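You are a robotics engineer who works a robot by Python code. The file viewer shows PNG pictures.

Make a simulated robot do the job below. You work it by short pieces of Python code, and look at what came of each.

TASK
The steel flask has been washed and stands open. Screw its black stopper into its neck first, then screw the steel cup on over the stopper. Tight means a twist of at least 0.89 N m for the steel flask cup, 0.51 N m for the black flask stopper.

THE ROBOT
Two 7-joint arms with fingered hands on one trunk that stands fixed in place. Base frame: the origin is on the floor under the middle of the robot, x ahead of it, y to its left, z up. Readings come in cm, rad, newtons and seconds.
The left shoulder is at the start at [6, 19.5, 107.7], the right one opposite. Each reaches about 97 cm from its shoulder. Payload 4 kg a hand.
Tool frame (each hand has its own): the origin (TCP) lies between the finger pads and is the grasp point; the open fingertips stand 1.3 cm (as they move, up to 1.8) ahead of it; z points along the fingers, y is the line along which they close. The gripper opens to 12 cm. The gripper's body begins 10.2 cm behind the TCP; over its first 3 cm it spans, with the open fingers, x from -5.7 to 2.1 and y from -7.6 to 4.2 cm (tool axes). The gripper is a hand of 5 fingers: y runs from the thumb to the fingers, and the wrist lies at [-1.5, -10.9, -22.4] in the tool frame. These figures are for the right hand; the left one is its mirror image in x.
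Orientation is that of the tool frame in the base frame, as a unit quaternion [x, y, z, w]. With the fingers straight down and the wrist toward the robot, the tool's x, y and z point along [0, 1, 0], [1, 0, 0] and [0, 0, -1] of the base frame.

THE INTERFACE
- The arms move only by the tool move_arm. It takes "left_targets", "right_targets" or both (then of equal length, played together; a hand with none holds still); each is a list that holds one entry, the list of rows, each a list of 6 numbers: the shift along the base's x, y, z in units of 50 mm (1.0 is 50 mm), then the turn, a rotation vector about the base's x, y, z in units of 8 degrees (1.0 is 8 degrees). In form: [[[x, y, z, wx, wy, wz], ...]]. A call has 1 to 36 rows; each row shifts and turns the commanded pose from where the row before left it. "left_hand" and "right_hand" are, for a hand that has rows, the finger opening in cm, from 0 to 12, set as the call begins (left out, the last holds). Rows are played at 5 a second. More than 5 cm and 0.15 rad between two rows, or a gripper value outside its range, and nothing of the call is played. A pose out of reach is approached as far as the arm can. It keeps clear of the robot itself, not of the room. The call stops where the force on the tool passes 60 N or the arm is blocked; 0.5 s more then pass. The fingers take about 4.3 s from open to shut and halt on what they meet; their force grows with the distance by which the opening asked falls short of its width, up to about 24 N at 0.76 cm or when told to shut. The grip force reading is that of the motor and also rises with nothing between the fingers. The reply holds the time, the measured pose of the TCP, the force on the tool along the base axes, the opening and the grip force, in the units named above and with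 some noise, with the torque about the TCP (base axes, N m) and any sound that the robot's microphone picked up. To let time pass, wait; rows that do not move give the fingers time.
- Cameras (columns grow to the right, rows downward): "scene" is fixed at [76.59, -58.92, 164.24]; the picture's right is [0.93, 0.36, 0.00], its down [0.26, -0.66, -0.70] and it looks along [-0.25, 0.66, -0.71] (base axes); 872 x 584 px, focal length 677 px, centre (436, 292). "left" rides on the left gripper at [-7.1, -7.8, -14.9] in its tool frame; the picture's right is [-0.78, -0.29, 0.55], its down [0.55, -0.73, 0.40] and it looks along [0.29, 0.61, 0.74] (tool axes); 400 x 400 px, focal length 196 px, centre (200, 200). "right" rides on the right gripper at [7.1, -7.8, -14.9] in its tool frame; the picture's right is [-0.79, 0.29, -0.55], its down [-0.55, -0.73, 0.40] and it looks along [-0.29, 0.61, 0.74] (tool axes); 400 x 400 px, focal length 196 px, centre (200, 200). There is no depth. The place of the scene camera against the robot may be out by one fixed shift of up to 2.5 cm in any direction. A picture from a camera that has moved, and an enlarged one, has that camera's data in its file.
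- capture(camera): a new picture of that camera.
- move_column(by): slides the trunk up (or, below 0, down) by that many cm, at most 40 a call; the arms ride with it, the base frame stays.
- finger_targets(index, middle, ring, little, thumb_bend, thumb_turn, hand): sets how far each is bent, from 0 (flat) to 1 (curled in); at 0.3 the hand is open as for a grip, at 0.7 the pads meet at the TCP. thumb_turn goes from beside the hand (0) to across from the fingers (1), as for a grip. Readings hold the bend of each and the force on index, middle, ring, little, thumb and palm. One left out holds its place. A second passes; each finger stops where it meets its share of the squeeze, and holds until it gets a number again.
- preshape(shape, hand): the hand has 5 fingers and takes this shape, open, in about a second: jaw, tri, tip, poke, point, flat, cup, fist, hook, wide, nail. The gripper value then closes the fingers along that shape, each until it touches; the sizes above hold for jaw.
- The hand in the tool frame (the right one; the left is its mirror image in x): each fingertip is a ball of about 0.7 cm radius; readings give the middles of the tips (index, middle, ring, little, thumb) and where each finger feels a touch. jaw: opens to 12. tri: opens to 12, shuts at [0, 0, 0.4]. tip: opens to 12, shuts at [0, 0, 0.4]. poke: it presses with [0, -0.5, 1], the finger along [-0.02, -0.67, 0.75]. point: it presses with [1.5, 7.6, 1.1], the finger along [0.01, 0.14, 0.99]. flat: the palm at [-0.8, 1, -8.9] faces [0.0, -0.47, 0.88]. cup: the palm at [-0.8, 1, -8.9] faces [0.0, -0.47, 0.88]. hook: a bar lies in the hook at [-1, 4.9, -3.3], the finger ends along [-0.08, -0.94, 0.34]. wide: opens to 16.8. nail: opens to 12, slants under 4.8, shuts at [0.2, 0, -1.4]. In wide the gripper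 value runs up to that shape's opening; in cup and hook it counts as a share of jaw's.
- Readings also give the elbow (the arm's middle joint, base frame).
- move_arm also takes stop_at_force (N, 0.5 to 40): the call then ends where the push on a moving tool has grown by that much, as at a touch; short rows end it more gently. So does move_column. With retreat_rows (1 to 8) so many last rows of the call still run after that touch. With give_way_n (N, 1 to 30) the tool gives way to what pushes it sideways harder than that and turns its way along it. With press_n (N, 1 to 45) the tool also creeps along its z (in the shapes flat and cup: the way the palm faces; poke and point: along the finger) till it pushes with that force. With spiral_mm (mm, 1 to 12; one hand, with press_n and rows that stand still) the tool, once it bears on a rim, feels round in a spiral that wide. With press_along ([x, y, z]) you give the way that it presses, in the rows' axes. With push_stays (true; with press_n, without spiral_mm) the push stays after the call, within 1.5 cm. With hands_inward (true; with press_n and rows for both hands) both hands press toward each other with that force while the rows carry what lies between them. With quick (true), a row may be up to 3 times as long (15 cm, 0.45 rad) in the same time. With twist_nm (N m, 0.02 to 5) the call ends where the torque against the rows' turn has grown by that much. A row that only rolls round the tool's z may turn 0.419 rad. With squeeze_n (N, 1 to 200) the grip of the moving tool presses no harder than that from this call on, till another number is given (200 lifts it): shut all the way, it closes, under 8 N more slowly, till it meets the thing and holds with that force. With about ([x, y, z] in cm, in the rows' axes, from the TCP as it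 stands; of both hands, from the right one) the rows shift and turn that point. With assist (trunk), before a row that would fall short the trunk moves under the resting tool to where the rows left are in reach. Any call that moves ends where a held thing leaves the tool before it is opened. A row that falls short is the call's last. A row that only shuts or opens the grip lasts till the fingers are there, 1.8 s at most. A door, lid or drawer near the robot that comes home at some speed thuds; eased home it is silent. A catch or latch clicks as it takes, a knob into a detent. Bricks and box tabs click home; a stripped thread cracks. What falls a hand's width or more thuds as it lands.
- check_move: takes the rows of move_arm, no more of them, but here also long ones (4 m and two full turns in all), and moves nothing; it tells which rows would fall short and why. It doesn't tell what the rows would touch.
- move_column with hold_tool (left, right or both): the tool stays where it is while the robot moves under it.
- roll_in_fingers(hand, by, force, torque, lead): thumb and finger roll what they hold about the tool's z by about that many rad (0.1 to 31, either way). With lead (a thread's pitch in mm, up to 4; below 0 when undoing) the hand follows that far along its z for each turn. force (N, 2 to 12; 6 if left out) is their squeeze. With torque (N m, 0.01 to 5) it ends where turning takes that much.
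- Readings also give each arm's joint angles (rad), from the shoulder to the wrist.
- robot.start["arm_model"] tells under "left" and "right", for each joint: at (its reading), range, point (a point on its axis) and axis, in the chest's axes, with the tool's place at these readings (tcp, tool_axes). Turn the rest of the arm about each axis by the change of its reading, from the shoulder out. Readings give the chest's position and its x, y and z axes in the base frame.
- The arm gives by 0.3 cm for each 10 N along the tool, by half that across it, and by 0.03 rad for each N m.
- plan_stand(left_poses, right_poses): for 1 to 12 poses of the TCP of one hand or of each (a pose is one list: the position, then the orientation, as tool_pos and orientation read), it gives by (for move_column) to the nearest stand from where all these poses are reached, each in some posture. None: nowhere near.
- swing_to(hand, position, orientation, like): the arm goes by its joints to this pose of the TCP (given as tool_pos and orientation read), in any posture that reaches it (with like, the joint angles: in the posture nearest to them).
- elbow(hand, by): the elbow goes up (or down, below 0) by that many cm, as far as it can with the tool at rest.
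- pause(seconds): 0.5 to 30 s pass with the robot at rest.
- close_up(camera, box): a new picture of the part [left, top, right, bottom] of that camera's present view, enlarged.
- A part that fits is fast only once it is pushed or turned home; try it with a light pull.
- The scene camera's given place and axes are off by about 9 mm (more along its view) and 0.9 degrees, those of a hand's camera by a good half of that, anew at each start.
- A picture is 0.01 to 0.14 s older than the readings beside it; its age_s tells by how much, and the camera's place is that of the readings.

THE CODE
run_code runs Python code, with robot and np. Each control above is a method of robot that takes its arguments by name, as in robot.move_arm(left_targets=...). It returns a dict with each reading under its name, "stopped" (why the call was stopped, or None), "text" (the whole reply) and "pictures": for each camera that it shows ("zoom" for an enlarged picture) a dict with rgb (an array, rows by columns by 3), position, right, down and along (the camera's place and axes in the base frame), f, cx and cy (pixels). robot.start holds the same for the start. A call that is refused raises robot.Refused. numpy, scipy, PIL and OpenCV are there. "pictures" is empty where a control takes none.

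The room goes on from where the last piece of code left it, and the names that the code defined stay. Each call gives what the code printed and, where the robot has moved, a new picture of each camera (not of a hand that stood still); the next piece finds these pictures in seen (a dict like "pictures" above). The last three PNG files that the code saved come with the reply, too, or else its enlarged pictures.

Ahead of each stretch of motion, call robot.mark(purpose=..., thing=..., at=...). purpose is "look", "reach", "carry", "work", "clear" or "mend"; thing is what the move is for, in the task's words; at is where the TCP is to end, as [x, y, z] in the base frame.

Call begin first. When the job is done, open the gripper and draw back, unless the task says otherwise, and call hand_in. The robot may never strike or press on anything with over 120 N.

Request:
begin()

```text
The code runs in /workdir/runs/start0.
t: 0.0
left_tool_pos: [57.66, 17.64, 124.35]
left_orientation: [0.707, 0.707, 0.0, 0.0]
left_wrist_force: [-0.2, -0.8, 0.3]
left_ft_torque: [-0.03, 0.01, 0.01]
left_finger_gap: 11.95
left_grip_force: 0.0
left_shape: jaw
left_bend: [0.3, 0.3, 0.3, 0.3, 0.3, 0.97]
left_finger forces: [0.1, 0.1, 0.0, 0.1, 0.1, 0.0]
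left_fingertips: [[-0.59, 6.66, 0.47], [1.11, 6.68, 0.54], [2.77, 6.82, 0.03], [4.29, 6.9, -1.78], [-0.04, -6.67, 0.18]]
left_joint angles: [-0.44, 0.08, 0.003, 1.656, -0.646, 0.997, 0.571]
left_elbow: [11.78, 28.85, 141.37]
right_tool_pos: [44.83, -30.07, 125.56]
right_orientation: [0.707, 0.707, -0.001, 0.0]
right_wrist_force: [-0.2, -1.1, 0.0]
right_ft_torque: [0.01, 0.0, -0.02]
right_finger_gap: 11.99
right_grip_force: 0.0
right_shape: jaw
right_bend: [0.3, 0.3, 0.3, 0.3, 0.3, 0.97]
right_finger forces: [0.0, 0.0, 0.0, 0.0, 0.0, 0.1]
right_fingertips: [[0.61, 6.71, 0.46], [-1.13, 6.75, 0.43], [-2.85, 6.81, -0.04], [-4.23, 6.9, -1.79], [-0.02, -6.69, 0.23]]
right_joint angles: [0.105, -0.33, 0.288, 1.866, -0.363, 1.012, 0.18]
right_elbow: [-1.9, -29.37, 140.82]
trunk travel left (down, up): [-49.9, 9.1]
chest position: [0.05, -0.07, 107.73]
chest axes: [[1.0, 0.0, -0.001], [0.0, 1.0, 0.0002], [0.001, -0.0002, 1.0]]
at 0 s; pictures: scene, right, left
```

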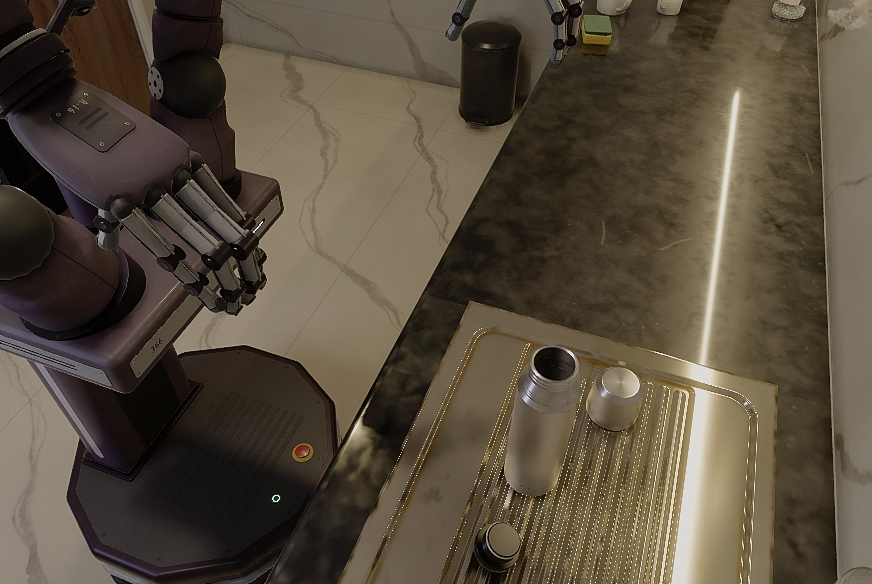

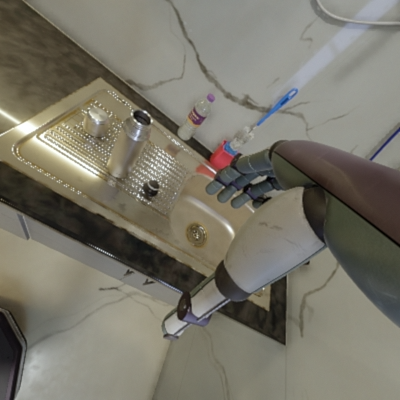

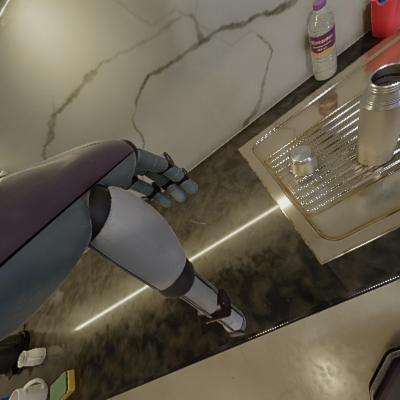

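```python
import numpy as np, json
from PIL import Image
print(robot.start.keys())
print(robot.start['arm_model'])
for c,p in robot.start['pictures'].items():
    print(c,{k:(v if k!='rgb' else v.shape) for k,v in p.items()})
Z={}
r=robot.close_up(camera='scene',box=[440,320,700,584]); Z['s0']=r['pictures']['zoom']
print(r['text'])
r=robot.close_up(camera='right',box=[70,90,190,210]); Z['r0']=r['pictures']['zoom']
r=robot.close_up(camera='left',box=[270,55,400,185]); Z['l0']=r['pictures']['zoom']
for c,p in Z.items():
    print(c,{k:(v if k!='rgb' else v.shape) for k,v in p.items()})
```

```text
dict_keys(['stopped', 'text', 't', 'left_tool_pos', 'left_orientation', 'left_wrist_force', 'left_ft_torque', 'left_finger_gap', 'left_grip_force', 'left_shape', 'left_bend', 'left_finger forces', 'left_fingertips', 'left_joint angles', 'left_elbow', 'right_tool_pos', 'right_orientation', 'right_wrist_force', 'right_ft_torque', 'right_finger_gap', 'right_grip_force', 'right_shape', 'right_bend', 'right_finger forces', 'right_fingertips', 'right_joint angles', 'right_elbow', 'trunk travel left (down, up)', 'chest position', 'chest axes', 'pictures', 'arm_model'])
{'left': {'at': [-0.44035, 0.08011, 0.00367, 1.65562, -0.64647, 0.99658, 0.5716], 'range': [[-2.25147, 2.25147], [-1.46608, 2.05949], [-2.56563, 2.56563], [0.03491, 2.56563], [-2.86234, 2.86234], [-2.00713, 2.00713], [-3.00197, 3.00197]], 'point': [[5.91, 13.78, -15.58], [5.89, 19.49, 0.03], [6.65, 22.76, 10.05], [11.8, 28.79, 33.7], [22.44, 24.67, 37.2], [46.67, 19.2, 39.12], [50.89, 19.2, 33.53]], 'axis': [[-0.0009, 0.3431, 0.9393], [0.4266, 0.8497, -0.3099], [-0.0714, -0.31, -0.9481], [0.4298, 0.8482, -0.3097], [-0.8908, 0.4543, 0.0079], [0.4318, 0.8411, 0.3256], [-0.6025, 0.0004, 0.7981]], 'slides': [False, False, False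, False, False, False, False], 'tcp': [57.55, 17.69, 16.76], 'tool_axes': [[0.0001, 1.0, -0.0004], [1.0, -0.0001, 0.0009], [0.0009, -0.0004, -1.0]]}, 'right': {'at': [0.10455, -0.32917, 0.28815, 1.86488, -0.36233, 1.01281, 0.18029], 'range': [[-2.25147, 2.25147], [-1.46608, 2.05949], [-2.56563, 2.56563], [0.03491, 2.56563], [-2.86234, 2.86234], [-2.00713, 2.00713], [-3.00197, 3.00197]], 'point': [[5.91, -13.75, -15.57], [5.89, -19.44, 0.04], [2.49, -22.53, 9.55], [-1.96, -29.49, 33.1], [9.05, -28.74, 37.64], [33.67, -31.47, 40.27], [37.89, -31.47, 34.69]], 'axis': [[0.0009, 0.3427, -0.9395], [0.104, 0.9343, 0.3409], [-0.3224, -0.2926, 0.9002], [-0.1677, 0.9536, 0.2499], [0.9851, 0.1521, 0.0803], [-0.1431, 0.9838, -0.1083], [0.6026, -0.0002, -0.7981]], 'slides': [False, False, False, False, False, False, False], 'tcp': [44.55, -29.97, 17.92], 'tool_axes': [[0.0, 1.0, -0.0002], [1.0, 0.0, 0.0009], [0.0009, -0.0002, -1.0]]}}
scene {'position': array([ 76.59, -58.92, 164.24]), 'right': array([0.9335, 0.3587, 0.    ]), 'down': array([ 0.2555, -0.6648, -0.702 ]), 'along': array([-0.2518,  0.6553, -0.7122]), 'f': 676.9, 'cx': 436.0, 'cy': 292.0, 'age_s': 0.083, 'rgb': (584, 872, 3)}
right {'position': array([ 37.15, -22.95, 140.47]), 'right': array([ 0.2918, -0.7848,  0.5468]), 'down': array([-0.7356, -0.5496, -0.3962]), 'along': array([ 0.6115, -0.2866, -0.7376]), 'f': 195.6, 'cx': 200.0, 'cy': 200.0, 'age_s': 0.021, 'rgb': (400, 400, 3)}
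left {'position': array([ 50.05,  10.55, 139.26]), 'right': array([-0.2922, -0.784 , -0.5476]), 'down': array([-0.7359,  0.5501, -0.3948]), 'along': array([ 0.6107,  0.2876, -0.7377]), 'f': 195.6, 'cx': 200.0, 'cy': 200.0, 'age_s': 0.027, 'rgb': (400, 400, 3)}
2.21 times; it has an f, cx and cy of its own
s0 {'position': array([ 76.59, -58.92, 164.24]), 'right': array([0.9335, 0.3587, 0.    ]), 'down': array([ 0.2555, -0.6648, -0.702 ]), 'along': array([-0.2518,  0.6553, -0.7122]), 'f': 1497.5, 'cx': 139.6, 'cy': -61.9, 'age_s': 0.083, 'rgb': (584, 872, 3)}
r0 {'position': array([ 37.15, -22.95, 140.47]), 'right': array([ 0.2918, -0.7848,  0.5468]), 'down': array([-0.7356, -0.5496, -0.3962]), 'along': array([ 0.6115, -0.2866, -0.7376]), 'f': 652.1, 'cx': 433.3, 'cy': 366.7, 'age_s': 0.021, 'rgb': (400, 400, 3)}
l0 {'position': array([ 50.05,  10.55, 139.26]), 'right': array([-0.2922, -0.784 , -0.5476]), 'down': array([-0.7359,  0.5501, -0.3948]), 'along': array([ 0.6107,  0.2876, -0.7377]), 'f': 601.9, 'cx': -215.4, 'cy': 446.2, 'age_s': 0.027, 'rgb': (400, 400, 3)}
at 0 s; pictures: 002_zoom.png, 003_zoom.png, 004_zoom.png
```

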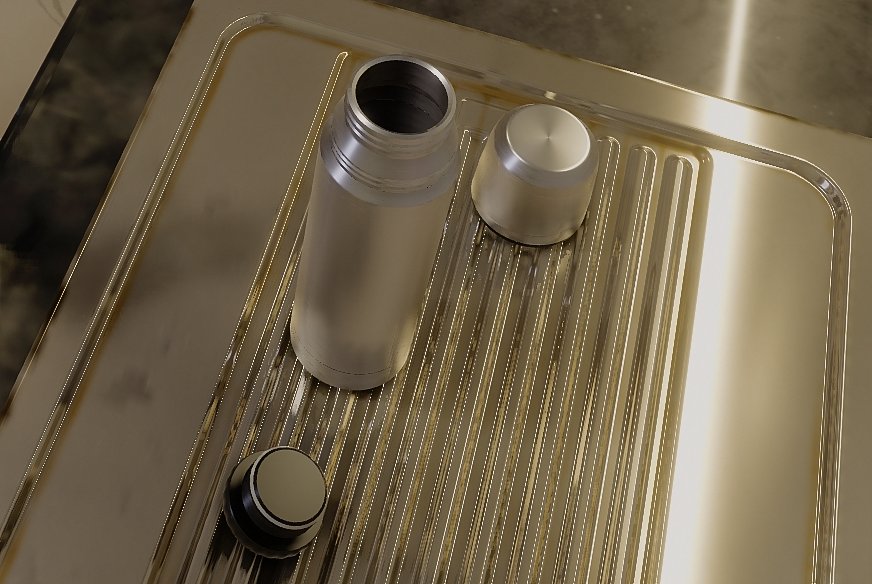

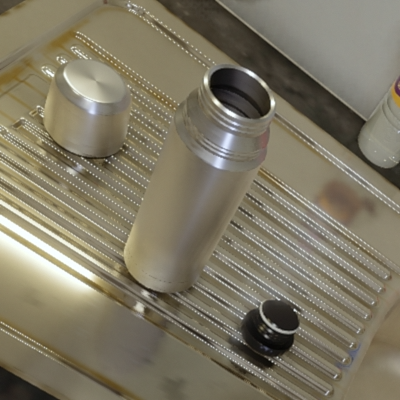

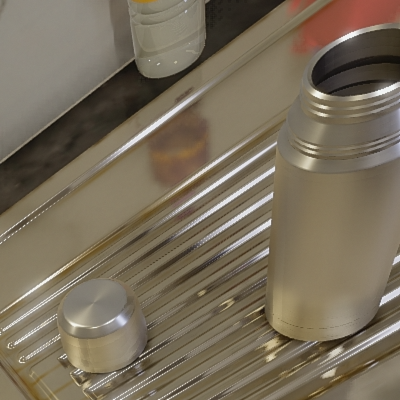

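```python
def zoom(cam,box,name):
    r=robot.close_up(camera=cam,box=box); Z[name]=r['pictures']['zoom']; p=Z[name]
    print(name,p['f'],p['cx'],p['cy'],p['rgb'].shape)
    return p
zoom('scene',[440,500,560,584],'s_st')
zoom('scene',[490,335,630,429],'s_fl')
zoom('scene',[555,355,675,440],'s_cup')
```

```text
s_st 4706.3 -9.0 -1446.1 (584, 872, 3)
s_fl 4205.7 -334.4 -267.1 (584, 872, 3)
s_cup 4651.0 -793.8 -432.8 (584, 872, 3)
at 0 s; pictures: 005_zoom.png, 006_zoom.png, 007_zoom.png
```

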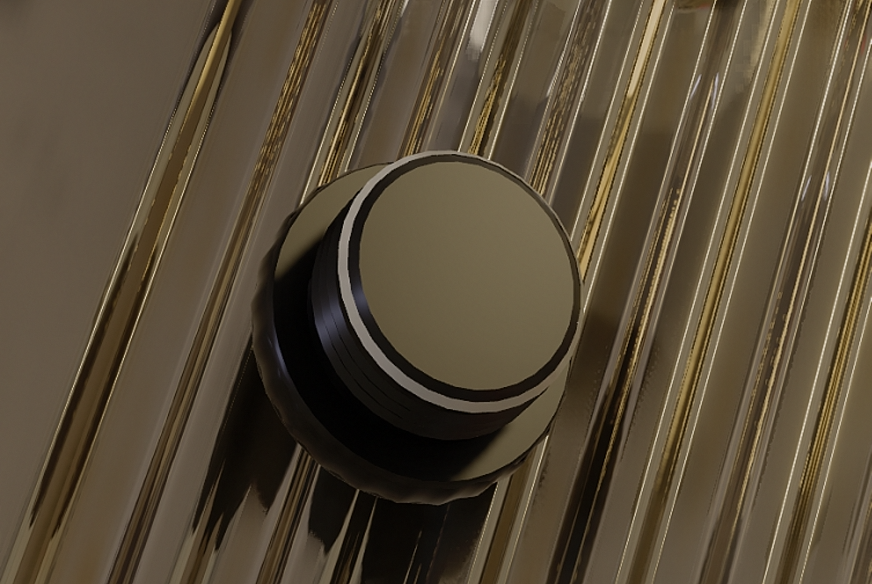

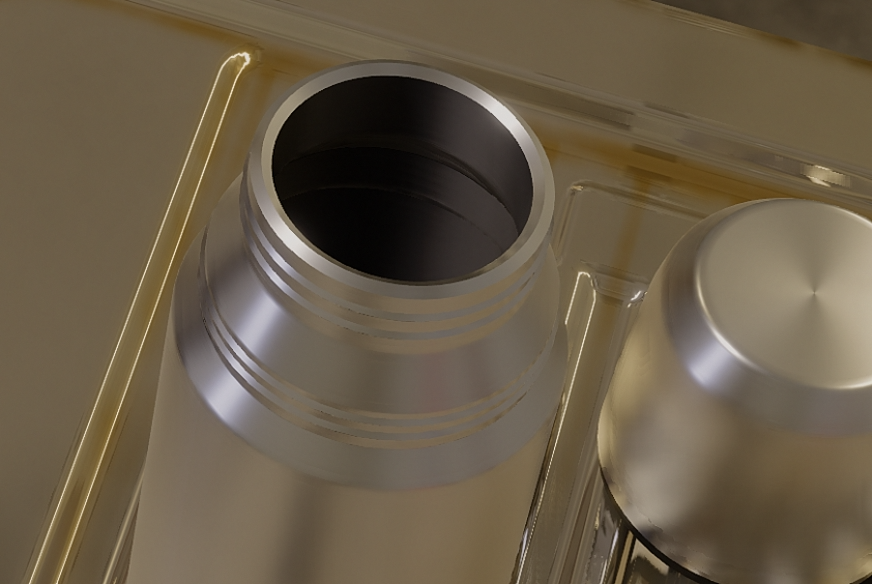

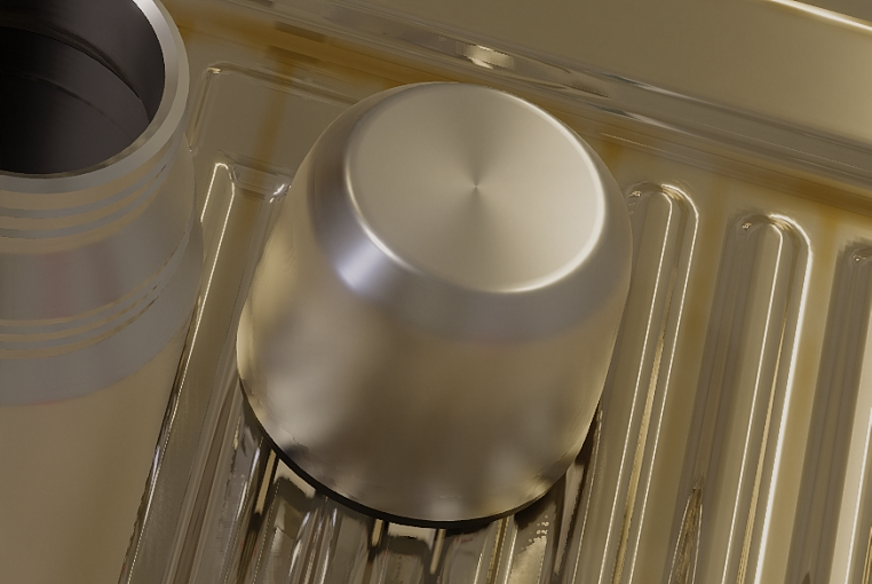

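```python
zoom('right',[130,168,172,210],'r_st')
zoom('right',[116,102,162,148],'r_fl')
zoom('right',[74,100,118,144],'r_cup')
```

```text
r_st 1863.1 666.7 304.8 (400, 400, 3)
r_fl 1701.1 730.4 852.2 (400, 400, 3)
r_cup 1778.4 1145.5 909.1 (400, 400, 3)
at 0 s; pictures: 008_zoom.png, 009_zoom.png, 010_zoom.png
```

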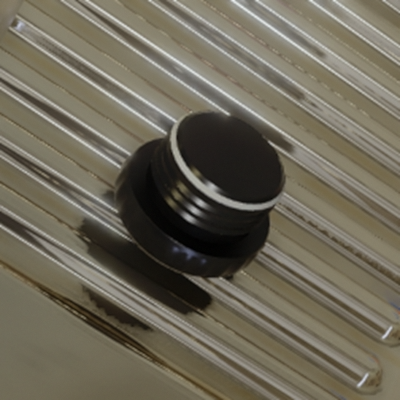

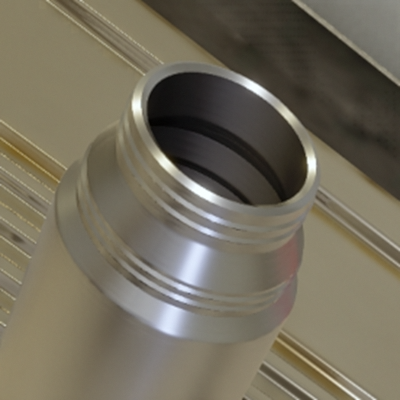

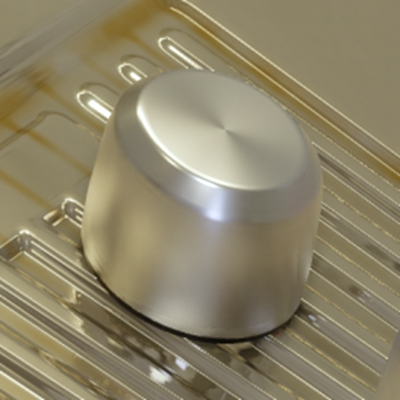

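```python
zoom('left',[282,140,326,184],'l_cup')
zoom('left',[350,58,400,108+0],'l_fl')
zoom('scene',[480,420,600,510],'s_base')
def ray(p,u,v):
    d=p['along']+p['right']*(u-p['cx'])/p['f']+p['down']*(v-p['cy'])/p['f']
    return np.array(p['position'],float),d/np.linalg.norm(d)
def tri(obs):
    A=np.zeros((3,3));b=np.zeros(3)
    for p,u,v in obs:
        o,d=ray(p,u,v);M=np.eye(3)-np.outer(d,d);A+=M;b+=M@o
    X=np.linalg.solve(A,b)
    res=[]
    for p,u,v in obs:
        o,d=ray(p,u,v);res.append(np.round((np.eye(3)-np.outer(d,d))@(o-X),2))
    return np.round(X,2),res
def proj(p,X):
    d=np.asarray(X,float)-p['position']
    z=d@p['along']
    return np.stack([p['cx']+p['f']*(d@p['right'])/z,p['cy']+p['f']*(d@p['down'])/z],-1)
def onz(p,u,v,z):
    o,d=ray(p,u,v);return o+d*(z-o[2])/d[2]
print('cup top',tri([(Z['s_cup'],476,187),(Z['r_cup'],225,130),(Z['l0'],96,303)]))
print('cup top hands',tri([(Z['r_cup'],225,130),(Z['l0'],96,303)]))
print('cup top s r',tri([(Z['r_cup'],225,130),(Z['s_cup'],476,187)]))
print('mouth',tri([(Z['s_fl'],402,178),(Z['r_fl'],226,139)]))
print('stopper top',tri([(Z['s_st'],467,276),(Z['r_st'],229,157)]))
```

```text
l_cup 1778.4 -745.5 545.5 (400, 400, 3)
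l_fl 1565.0 -1200.0 1136.0 (400, 400, 3)
s_base 4392.6 -238.8 -830.6 (584, 872, 3)
cup top (array([80.2 , -2.07, 94.42]), [array([-0.41,  0.45,  0.35]), array([-0.04, -1.07, -0.49]), array([0.45, 0.62, 0.14])])
cup top hands (array([82.48, -2.17, 91.63]), [array([-0.11,  0.04, -0.09]), array([ 0.11, -0.04,  0.09])])
cup top s r (array([79.5 , -3.03, 95.37]), [array([-0.25, -0.54, -0.46]), array([0.25, 0.54, 0.46])])
mouth (array([ 72.19, -15.13, 110.17]), [array([0.22, 0.45, 0.35]), array([-0.22, -0.45, -0.35])])
stopper top (array([ 71.74, -26.1 ,  92.75]), [array([0.14, 0.21, 0.09]), array([-0.14, -0.21, -0.09])])
at 0 s; pictures: 011_zoom.png, 012_zoom.png, 013_zoom.png
```

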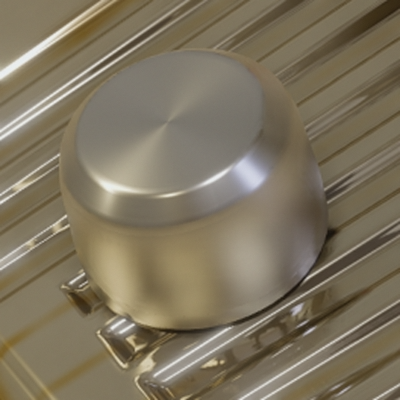

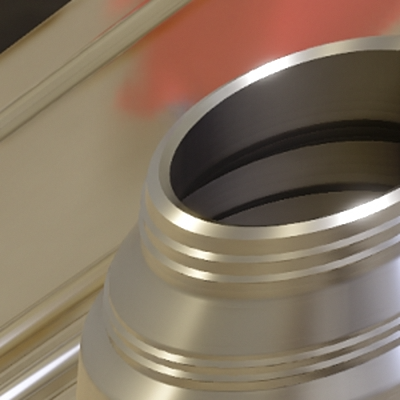

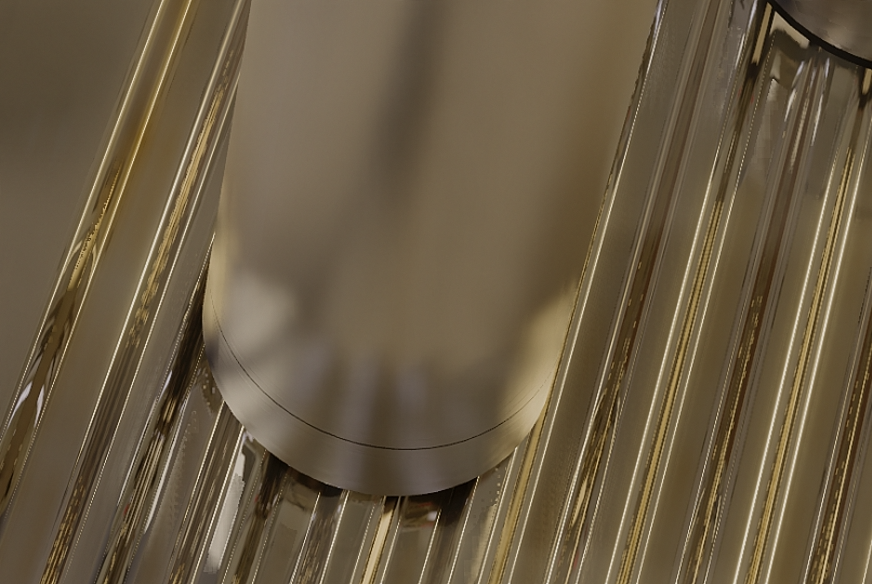

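```python
zoom('scene',[80,180,290,330],'s_rh')
zoom('scene',[430,0,600,110],'s_lh')
zoom('left',[120,130,280,350],'l_h')
```

```text
s_rh 2635.5 1413.2 436.1 (584, 872, 3)
s_lh 3472.3 30.8 1497.8 (584, 872, 3)
l_h 355.7 200.0 127.3 (400, 400, 3)
at 0 s; pictures: 014_zoom.png, 015_zoom.png, 016_zoom.png
```

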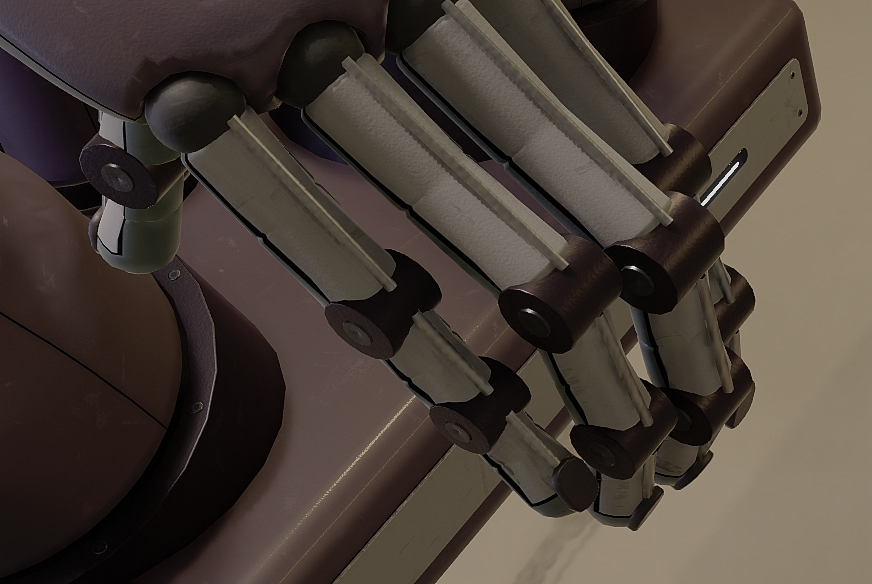

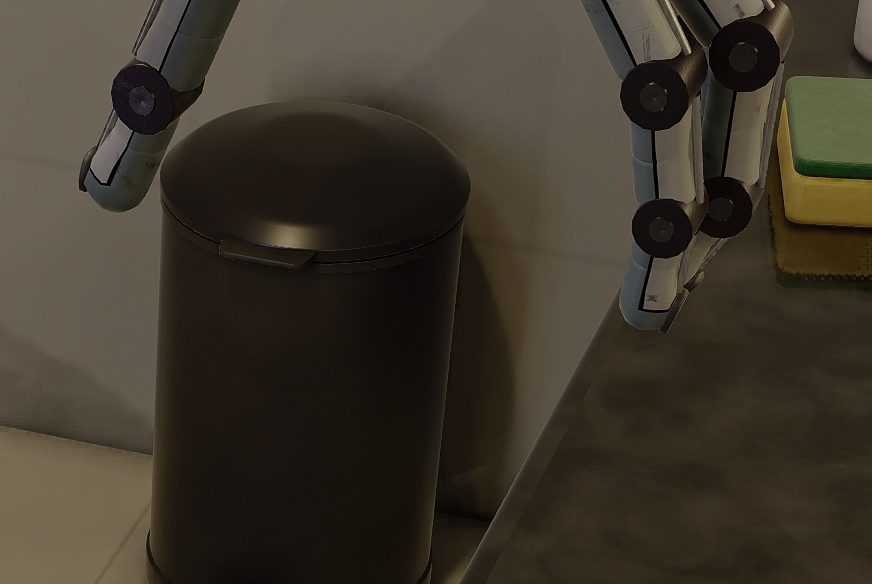

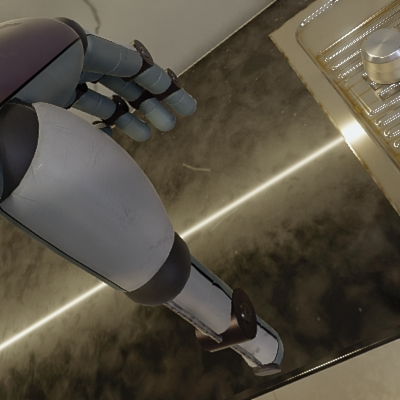

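```python
import cv2
def mosaic(names,fn,cols=3):
    ims=[Z[n]['rgb'] if isinstance(n,str) else n for n in names]
    h=max(i.shape[0] for i in ims);w=max(i.shape[1] for i in ims)
    rows=(len(ims)+cols-1)//cols
    M=np.zeros((h*rows,w*cols,3),np.uint8)
    for k,i in enumerate(ims):
        M[(k//cols)*h:(k//cols)*h+i.shape[0],(k%cols)*w:(k%cols)*w+i.shape[1]]=i
    Image.fromarray(M).save(fn)
zoom('left',[300,240,345,285],'l_c1')
zoom('left',[225,125,270,170],'l_c2')
zoom('right',[80,60,125,105],'r_c2')
zoom('right',[0,110,60,170],'r_c1')
zoom('right',[150,290,210,350],'r_th')
zoom('right',[195,150,265,220],'r_f')
mosaic(['l_c1','l_c2','r_c2','r_c1','r_th','r_f'],'m1.png')
zoom('scene',[440,280,560,360],'s_c1')
zoom('scene',[680,350,800,430],'s_c2')
mosaic(['s_c1'],'m2.png',1);mosaic(['s_c2'],'m3.png',1)
```

```text
l_c1 1738.9 -888.9 -355.6 (400, 400, 3)
l_c2 1738.9 -222.2 666.7 (400, 400, 3)
r_c2 1738.9 1066.7 1244.4 (400, 400, 3)
r_c1 1304.1 1333.3 600.0 (400, 400, 3)
r_th 1304.1 333.3 -600.0 (400, 400, 3)
r_f 1117.8 28.6 285.7 (400, 400, 3)
s_c1 4919.1 -29.1 88.5 (584, 872, 3)
s_c2 4919.1 -1773.1 -420.1 (584, 872, 3)
at 0 s; pictures: m1.png, m2.png, m3.png
```

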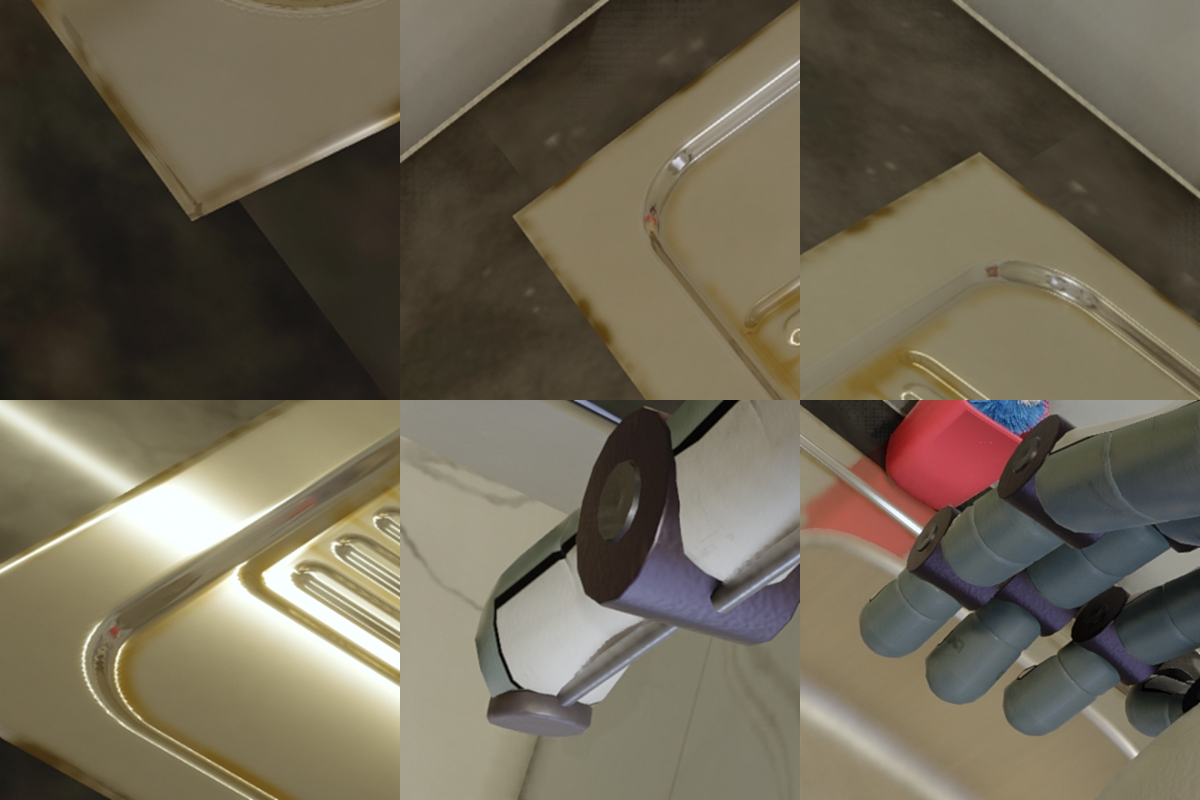

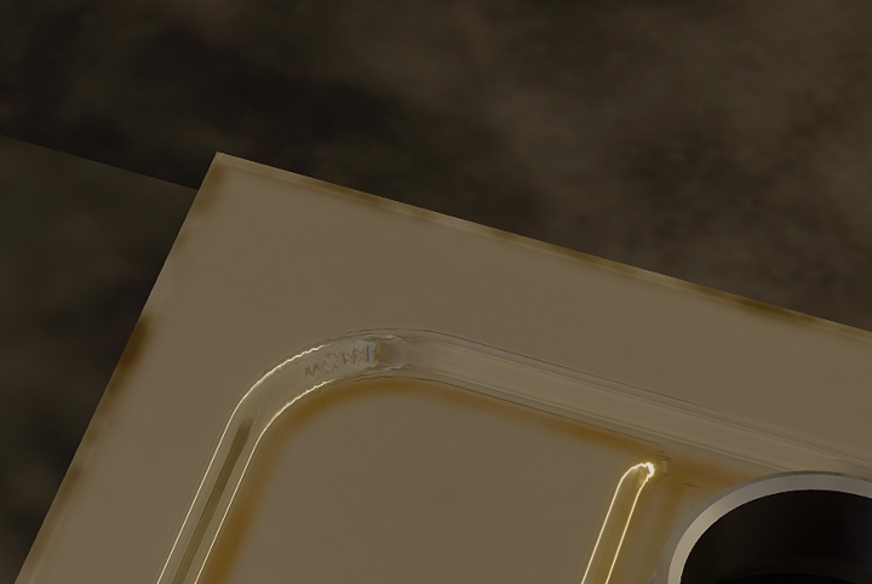

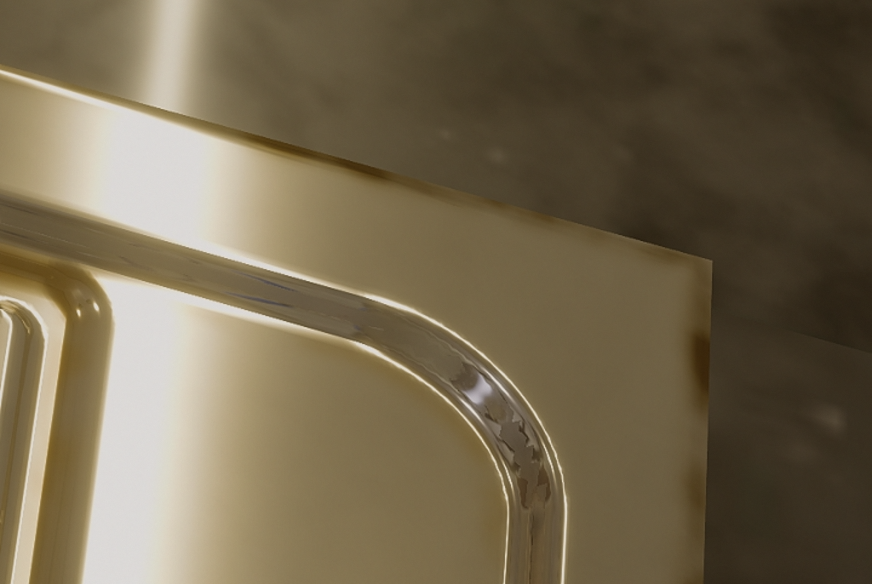

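```python
from scipy.spatial.transform import Rotation as Rot
from scipy.optimize import least_squares
S0=robot.start
def tips(r,h):
    R=Rot.from_quat(r[h+'_orientation']).as_matrix()
    return np.array(r[h+'_tool_pos'])+np.array(r[h+'_fingertips'])@R.T
zoom('left',[140,150,210,220],'l_f')
tl,tr=tips(S0,'left'),tips(S0,'right')
for n,t in (('s_rh',tr),('s_lh',tl),('r_f',tr),('l_f',tl),('r_th',tr),('l_h',tl)):
    print(n,np.round(proj(Z[n],t)).tolist())
def up(n,k=2): return cv2.resize(Z[n]['rgb'],None,fx=k,fy=k,interpolation=cv2.INTER_CUBIC)
mosaic([up('l_f'),up('r_f')],'m1.png',2)
```

```text
l_f 1117.8 342.9 285.7 (400, 400, 3)
s_rh [[782.0, 510.0], [738.0, 569.0], [689.0, 616.0], [635.0, 608.0], [217.0, 357.0]]
s_lh [[703.0, 421.0], [720.0, 391.0], [744.0, 341.0], [773.0, 242.0], [176.0, 303.0]]
r_f [[74.0, 239.0], [142.0, 286.0], [222.0, 321.0], [335.0, 322.0], [-164.0, 1030.0]]
l_f [[300.0, 242.0], [236.0, 290.0], [157.0, 320.0], [37.0, 325.0], [543.0, 1030.0]]
r_th [[387.0, -654.0], [466.0, -600.0], [559.0, -559.0], [690.0, -558.0], [109.0, 268.0]]
l_h [[186.0, 113.0], [166.0, 129.0], [141.0, 138.0], [103.0, 140.0], [264.0, 364.0]]
at 0 s; pictures: m1.png
```

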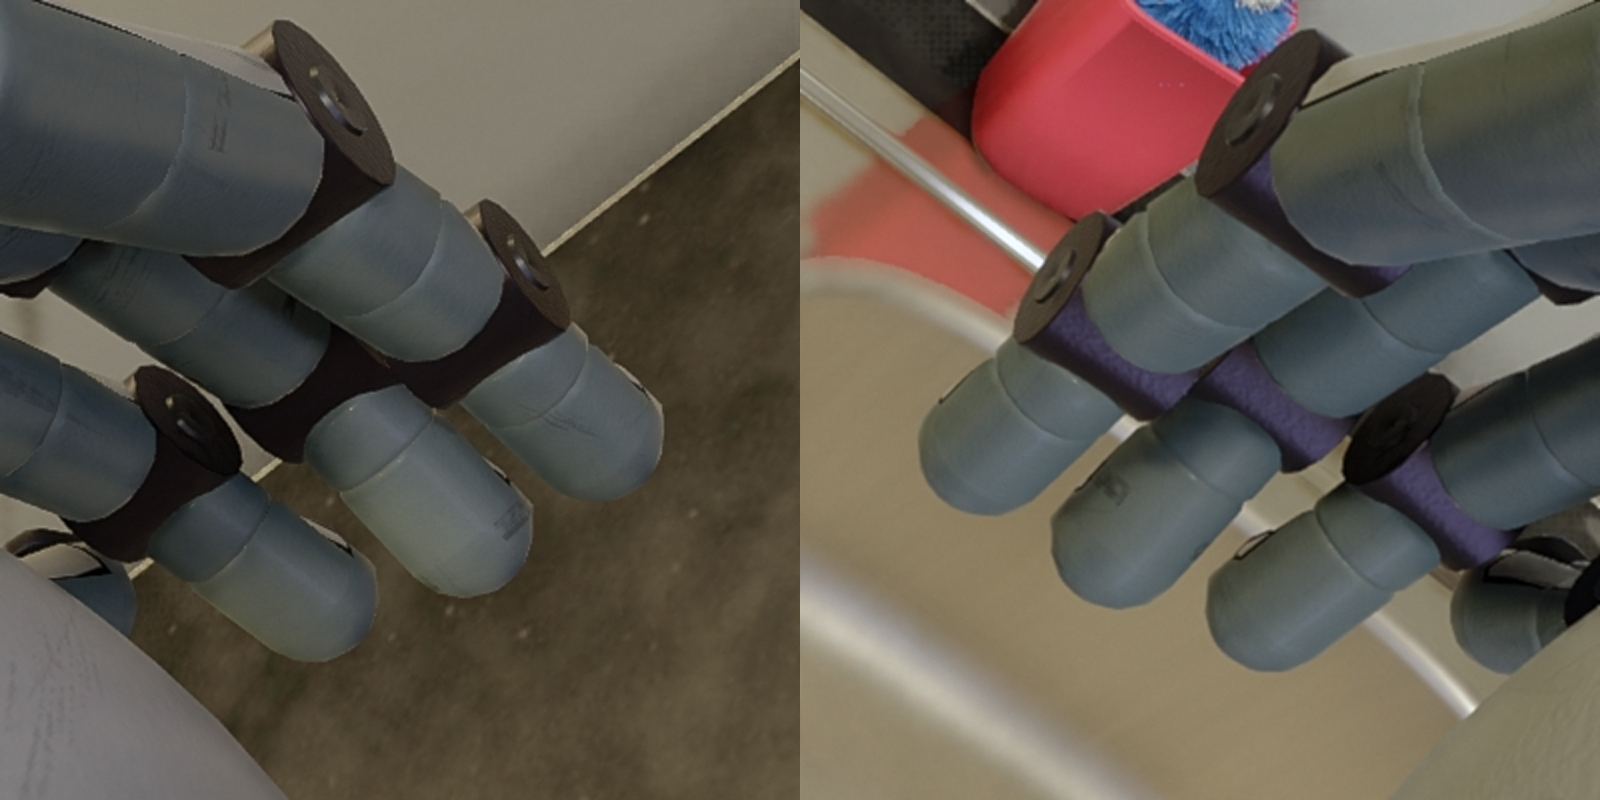

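```python
CAL={'scene':np.zeros(6),'left':np.zeros(6),'right':np.zeros(6)}
def camof(n): return {'s':'scene','l':'left','r':'right'}[n[0]]
def cor(n,cal=None,p=None):
    cal=CAL if cal is None else cal
    p=Z[n] if p is None else p
    e=cal[camof(n)]
    R=np.stack([p['right'],p['down'],p['along']],1)
    R2=R@Rot.from_rotvec(e[3:]).as_matrix()
    return dict(position=p['position']+R@e[:3],right=R2[:,0],down=R2[:,1],along=R2[:,2],f=p['f'],cx=p['cx'],cy=p['cy'],rgb=p['rgb'])
KN=[('l_f',301.5,220,tl[0],.06),('l_f',232.5,265.5,tl[1],.06),('l_f',156.5,299,tl[2],.06),('l_h',261,347,tl[4],.15),
    ('r_f',90,227.5,tr[0],.06),('r_f',158,271.5,tr[1],.06),('r_f',235,303.5,tr[2],.06),('r_f',355,307,tr[3],.1),('r_th',152,240,tr[4],.15),
    ('s_rh',137,232,tr[4],.15),('s_rh',555,485,tr[3],.15),('s_rh',620,495,tr[2],.15),('s_rh',672,452,tr[1],.15),
    ('s_lh',117,182,tl[4],.12),('s_lh',647,303,tl[0],.12)]
PT={'cup':[('s_cup',476,187),('r_cup',225,130),('l_cup',168,121)],
    'mouth':[('s_fl',402,178),('r_fl',226,139)],
    'st':[('s_st',467,276),('r_st',229,157)],
    'c1':[('s_c1',217,152),('l_c1',192,220)],
    'c2':[('s_c2',712,261),('l_c2',113,216),('r_c2',179,152)]}
def bundle(extra=None,show=True):
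    names=list(PT)
    x0=np.concatenate([CAL['scene'],CAL['left'],CAL['right']]+[tri([(cor(n),u,v) for n,u,v in PT[k]])[0] for k in names])
    def un(x): return {'scene':x[:6],'left':x[6:12],'right':x[12:18]},{k:x[18+3*i:21+3*i] for i,k in enumerate(names)}
    def perp(p,u,v,X):
        z=(X-p['position'])@p['along']
        return (proj(p,X)-[u,v])*z/p['f']
    def f(x):
        cal,P=un(x);r=[]
        r+=list(cal['scene']/[1.6,1.6,1.8,.012,.012,.012])
        for c in('left','right'): r+=list(cal[c]/[.35,.35,.45,.007,.007,.007])
        for n,u,v,X,s in KN: r+=list(perp(cor(n,cal),u,v,X)/s)
        for k in names:
            for n,u,v in PT[k]: r+=list(perp(cor(n,cal),u,v,P[k])/(.06 if n[0]=='s' else .12))
        r.append((P['c1'][2]-P['c2'][2])/.05)
        return np.array(r)
    s=least_squares(f,x0)
    cal,P=un(s.x)
    cov=np.linalg.inv(s.jac.T@s.jac);sd=np.sqrt(np.diag(cov))
    if show:
        for c in cal: print(c,np.round(cal[c],4))
        for i,k in enumerate(names): print(k,np.round(P[k],2),np.round(sd[18+3*i:21+3*i],2))
        print('res',np.round(s.fun,1))
    return cal,P
cal,P=bundle();CAL.update(cal)
```

```text
scene [ 0.7179  1.7628  0.4861 -0.0109  0.0098 -0.0034]
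left [ 0.021   0.4545 -0.232  -0.0005  0.001   0.0024]
right [-0.2557  0.3662 -0.0956  0.0046 -0.0031  0.007 ]
cup [81.99 -1.9  91.87] [0.2  0.2  0.27]
mouth [ 74.22 -14.81 107.59] [0.16 0.14 0.19]
st [ 73.84 -26.15  89.19] [0.21 0.15 0.35]
c1 [57.63 10.   86.01] [0.17 0.23 0.34]
c2 [102.98  10.2   86.  ] [0.33 0.29 0.34]
res [ 0.4  1.1  0.3 -0.9  0.8 -0.3  0.1  1.3 -0.5 -0.1  0.1  0.3 -0.7  1.
 -0.2  0.7 -0.4  1.  -1.2 -0.2  0.9  0.7  0.1 -0.4  0.3  0.3 -0.  -0.6
 -0.   0.1  0.7  1.  -0.9 -0.2 -0.6 -0.2  0.5  1.   0.5 -0.4 -0.4 -0.1
 -0.6 -0.3  0.2 -0.1  0.1 -0.3  0.1 -0.1  0.2  0.1  0.1  0.2  0.  -0.
  0.   0.  -0.1  0.1 -0.1 -0.2  0.   0.2 -0.1  0.2 -0.1  0.   0.  -0.3
 -0.1 -0.2  0.1]
at 0 s; pictures: none, as the robot has not moved
```

```python
def circ(c,r,n=np.array([0,0,1.]),k=180):
    n=np.asarray(n,float)/np.linalg.norm(n);a=np.cross(n,[1,0,0] if abs(n[0])<.9 else [0,1,0]);a/=np.linalg.norm(a);b=np.cross(n,a)
    t=np.linspace(0,2*np.pi,k)
    return np.asarray(c,float)+r*(np.outer(np.cos(t),a)+np.outer(np.sin(t),b))
def overlay(n,circles,k=1,gain=1.):
    p=cor(n);im=np.clip(cv2.resize(p['rgb'],None,fx=k,fy=k,interpolation=cv2.INTER_CUBIC)*float(gain),0,255).astype(np.uint8).copy()
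    for C in circles:
        q=proj(p,C)*k
        for u,v in q[::2]:
            if abs(u)<1e4 and abs(v)<1e4: cv2.circle(im,(int(round(u)),int(round(v))),1,(0,255,0),-1)
    return im
def fit_rz(n,pts,xy,z0):
    p=cor(n)
    def f(x): return [np.linalg.norm(onz(p,u,v,x[1])[:2]-xy)-x[0] for u,v in pts]
    s=least_squares(f,[3,z0]);return np.round(s.x,2),np.round(np.abs(s.fun).max(),2)
m=P['mouth'][:2];s=P['st'][:2];c=P['cup'][:2]
print('mouth inner',fit_rz('s_fl',[(272,165),(385,75),(533,195),(420,282),(310,245),(490,113)],m,107))
print('mouth outer',fit_rz('s_fl',[(249,165),(385,61),(555,195),(425,299),(300,263)],m,107))
print('shoulder',fit_rz('s_fl',[(175,320),(215,415),(300,472),(400,490),(500,462),(560,385)],m,104))
print('thread2',fit_rz('s_fl',[(203,320),(250,395),(330,438),(420,447),(500,418)],m,104))
print('base line',fit_rz('s_base',[(211,310),(250,380),(320,432),(400,448),(480,434),(540,390)],m,87))
print('base',fit_rz('s_base',[(203,340),(240,425),(320,482),(400,496),(470,481),(530,432)],m,86))
print('st top',fit_rz('s_st',[(360,262),(440,161),(574,290),(490,390),(400,350),(530,197)],s,89))
print('st seal',fit_rz('s_st',[(338,265),(440,151),(585,290),(490,412),(380,362)],s,89))
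print('st plug bottom',fit_rz('s_st',[(311,290),(335,365),(390,420),(460,440),(510,425)],s,87))
print('st head top',fit_rz('s_st',[(273,280),(300,208),(370,166),(540,435),(480,475),(563,390)],s,87))
print('st head bot',fit_rz('s_st',[(252,340),(280,420),(350,484),(430,504),(490,488)],s,86))
print('cup top',fit_rz('s_cup',[(347,170),(400,262),(500,292),(580,262),(606,205),(560,120)],c,92))
print('cup chamfer',fit_rz('s_cup',[(310,210),(345,285),(420,330),(500,343),(580,322),(625,265)],c,91))
print('cup bot',fit_rz('s_cup',[(238,370),(275,445),(350,498),(440,521),(520,508),(580,455)],c,86))
```

```text
mouth inner (array([  2.15, 107.61]), np.float64(0.03))
mouth outer (array([  2.51, 107.58]), np.float64(0.05))
shoulder (array([  3.34, 103.43]), np.float64(0.03))
thread2 (array([  3.01, 104.17]), np.float64(0.03))
base line (array([ 3.47, 87.54]), np.float64(0.03))
base (array([ 3.41, 85.6 ]), np.float64(0.01))
st top (array([ 1.77, 89.3 ]), np.float64(0.13))
st seal (array([ 2.06, 89.12]), np.float64(0.16))
st plug bottom (array([ 2.48, 88.86]), np.float64(0.16))
st head top (array([ 2.7 , 88.68]), np.float64(0.52))
st head bot (array([ 3.74, 89.29]), np.float64(0.32))
cup top (array([ 2.41, 91.89]), np.float64(0.06))
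cup chamfer (array([ 2.98, 91.  ]), np.float64(0.09))
cup bot (array([ 3.5 , 85.88]), np.float64(0.02))
at 0 s; pictures: none, as the robot has not moved
```

```python
def gam(im,g=0.5): return (255*(im/255.)**g).astype(np.uint8)
zoom('scene',[460,512,540,580],'s_st2')
zoom('right',[136,173,166,203],'r_st2')
Image.fromarray(gam(up('s_st2',2)[:,300:1500])).save('m1.png')
Image.fromarray(gam(up('r_st2',3))).save('m2.png')
```

```text
s_st2 5813.7 -113.6 -1889.4 (584, 872, 3)
r_st2 2608.3 853.3 360.0 (400, 400, 3)
at 0 s; pictures: m1.png, m2.png
```

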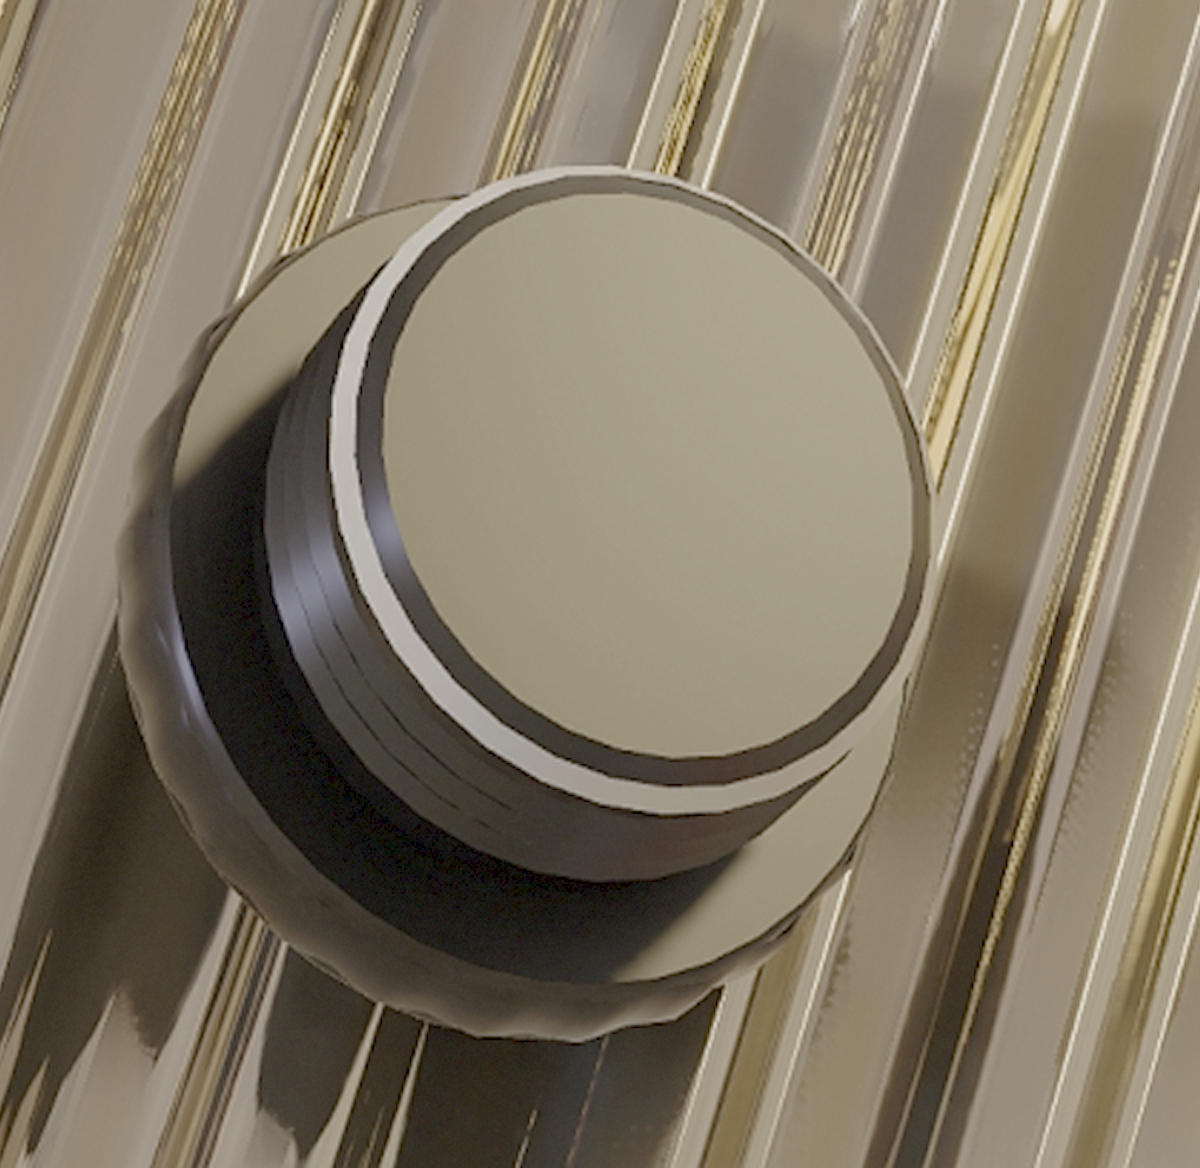

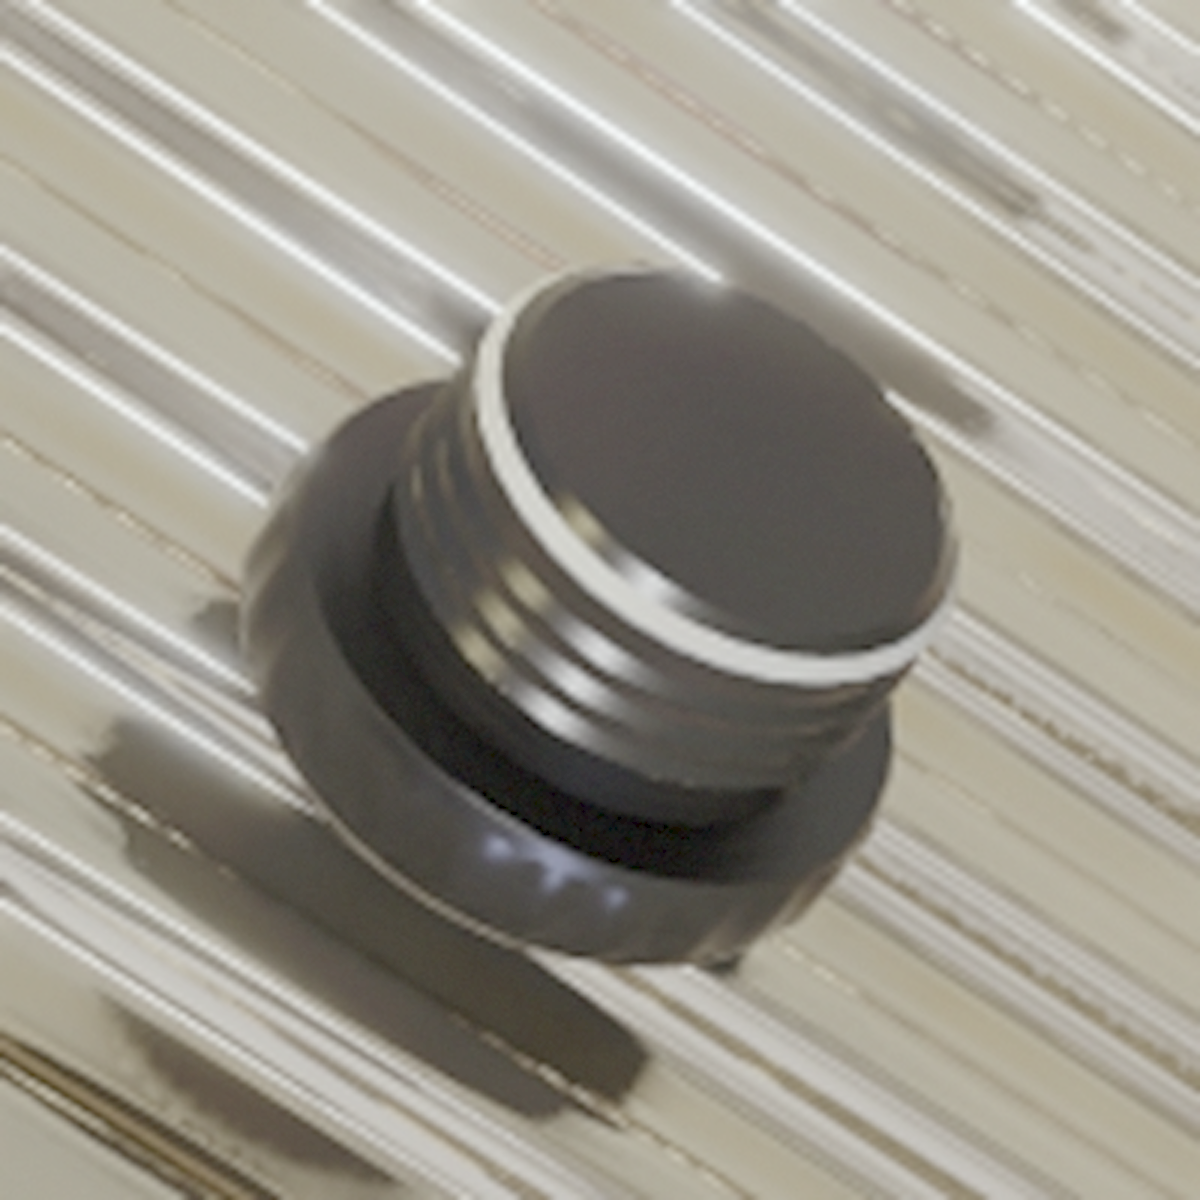

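```python
def cdist(p,C,u,v):
    q=proj(p,C);a=q[:-1];b=q[1:];x=np.array([u,v]);t=np.clip(((x-a)*(b-a)).sum(1)/((b-a)**2).sum(1),0,1)
    e=a+t[:,None]*(b-a)-x;d=np.linalg.norm(e,axis=1);i=d.argmin()
    sg=np.sign(e[i]@(q.mean(0)-x))
    return sg*d[i]*((C.mean(0)-p['position'])@p['along'])/p['f']
sp=lambda L:[('s_st2',(u+300)/2,v/2) for u,v in L]
rp=lambda L:[('r_st2',u/3,v/3) for u,v in L]
rings=[sp([(383,420),(415,298),(490,222),(610,193),(720,217),(835,305),(900,425),(911,520),(880,650),(800,732),(690,758),(560,725),(460,645),(400,535)]),
 sp([(330,440),(345,340),(350,570),(410,685),(510,772),(620,810),(700,815),(790,792)])+rp([(476,380),(500,480),(570,570),(680,650),(800,684),(880,675)]),
 sp([(168,530),(190,400),(260,275),(400,205),(190,680),(270,820),(400,930),(520,975),(620,983),(740,950),(830,870),(890,750)])+rp([(320,600),(400,720),(520,820),(640,872),(720,882)]),
 sp([(118,600),(135,720),(215,875),(340,980),(480,1037),(580,1042),(690,1017)])+rp([(243,640),(280,740),(350,840),(480,925),(640,965)])]
def stmodel(x):
    n=np.array([x[3],x[4],1]);n/=np.linalg.norm(n)
    hs=[0,x[5],x[6],x[7]];rs=x[8:12]
    return [circ(x[:3]-n*h,r,n) for h,r in zip(hs,rs)],n
def f(x):
    Cs,n=stmodel(x)
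    return [cdist(cor(nm),C,u,v) for C,R in zip(Cs,rings) for nm,u,v in R]
sol=least_squares(f,[73.84,-26.15,89.2,.1,0,.3,2.5,3.3,1.8,2.05,2.6,2.7],diff_step=None)
print(np.round(sol.x,3),np.round(sol.fun,2))
Cs,n_st=stmodel(sol.x);STX=sol.x.copy();print(n_st,np.degrees(np.arccos(n_st[2])))
mosaic([gam(overlay('s_st2',Cs)),gam(overlay('r_st2',Cs,k=2))],'m1.png',2)
```

```text
[ 7.3842e+01 -2.6229e+01  8.9447e+01  2.5800e-01 -8.0000e-03  3.5000e-01
  2.2410e+00  3.3340e+00  1.8080e+00  2.0680e+00  2.5740e+00  2.6350e+00] [-0.01  0.01  0.01 -0.01 -0.   -0.   -0.   -0.02  0.01  0.02 -0.   -0.01
 -0.   -0.01 -0.02  0.   -0.01  0.02  0.02 -0.01 -0.    0.01 -0.    0.01
 -0.01  0.    0.    0.   -0.    0.01  0.06 -0.01  0.02  0.   -0.01 -0.02
 -0.    0.01 -0.02 -0.04  0.   -0.03 -0.01  0.02  0.01 -0.04 -0.02 -0.
 -0.03 -0.01  0.01  0.07 -0.03 -0.01  0.06  0.02 -0.01]
[ 0.25017719 -0.00812692  0.96816596] 14.495807068844883
at 0 s; pictures: m1.png
```

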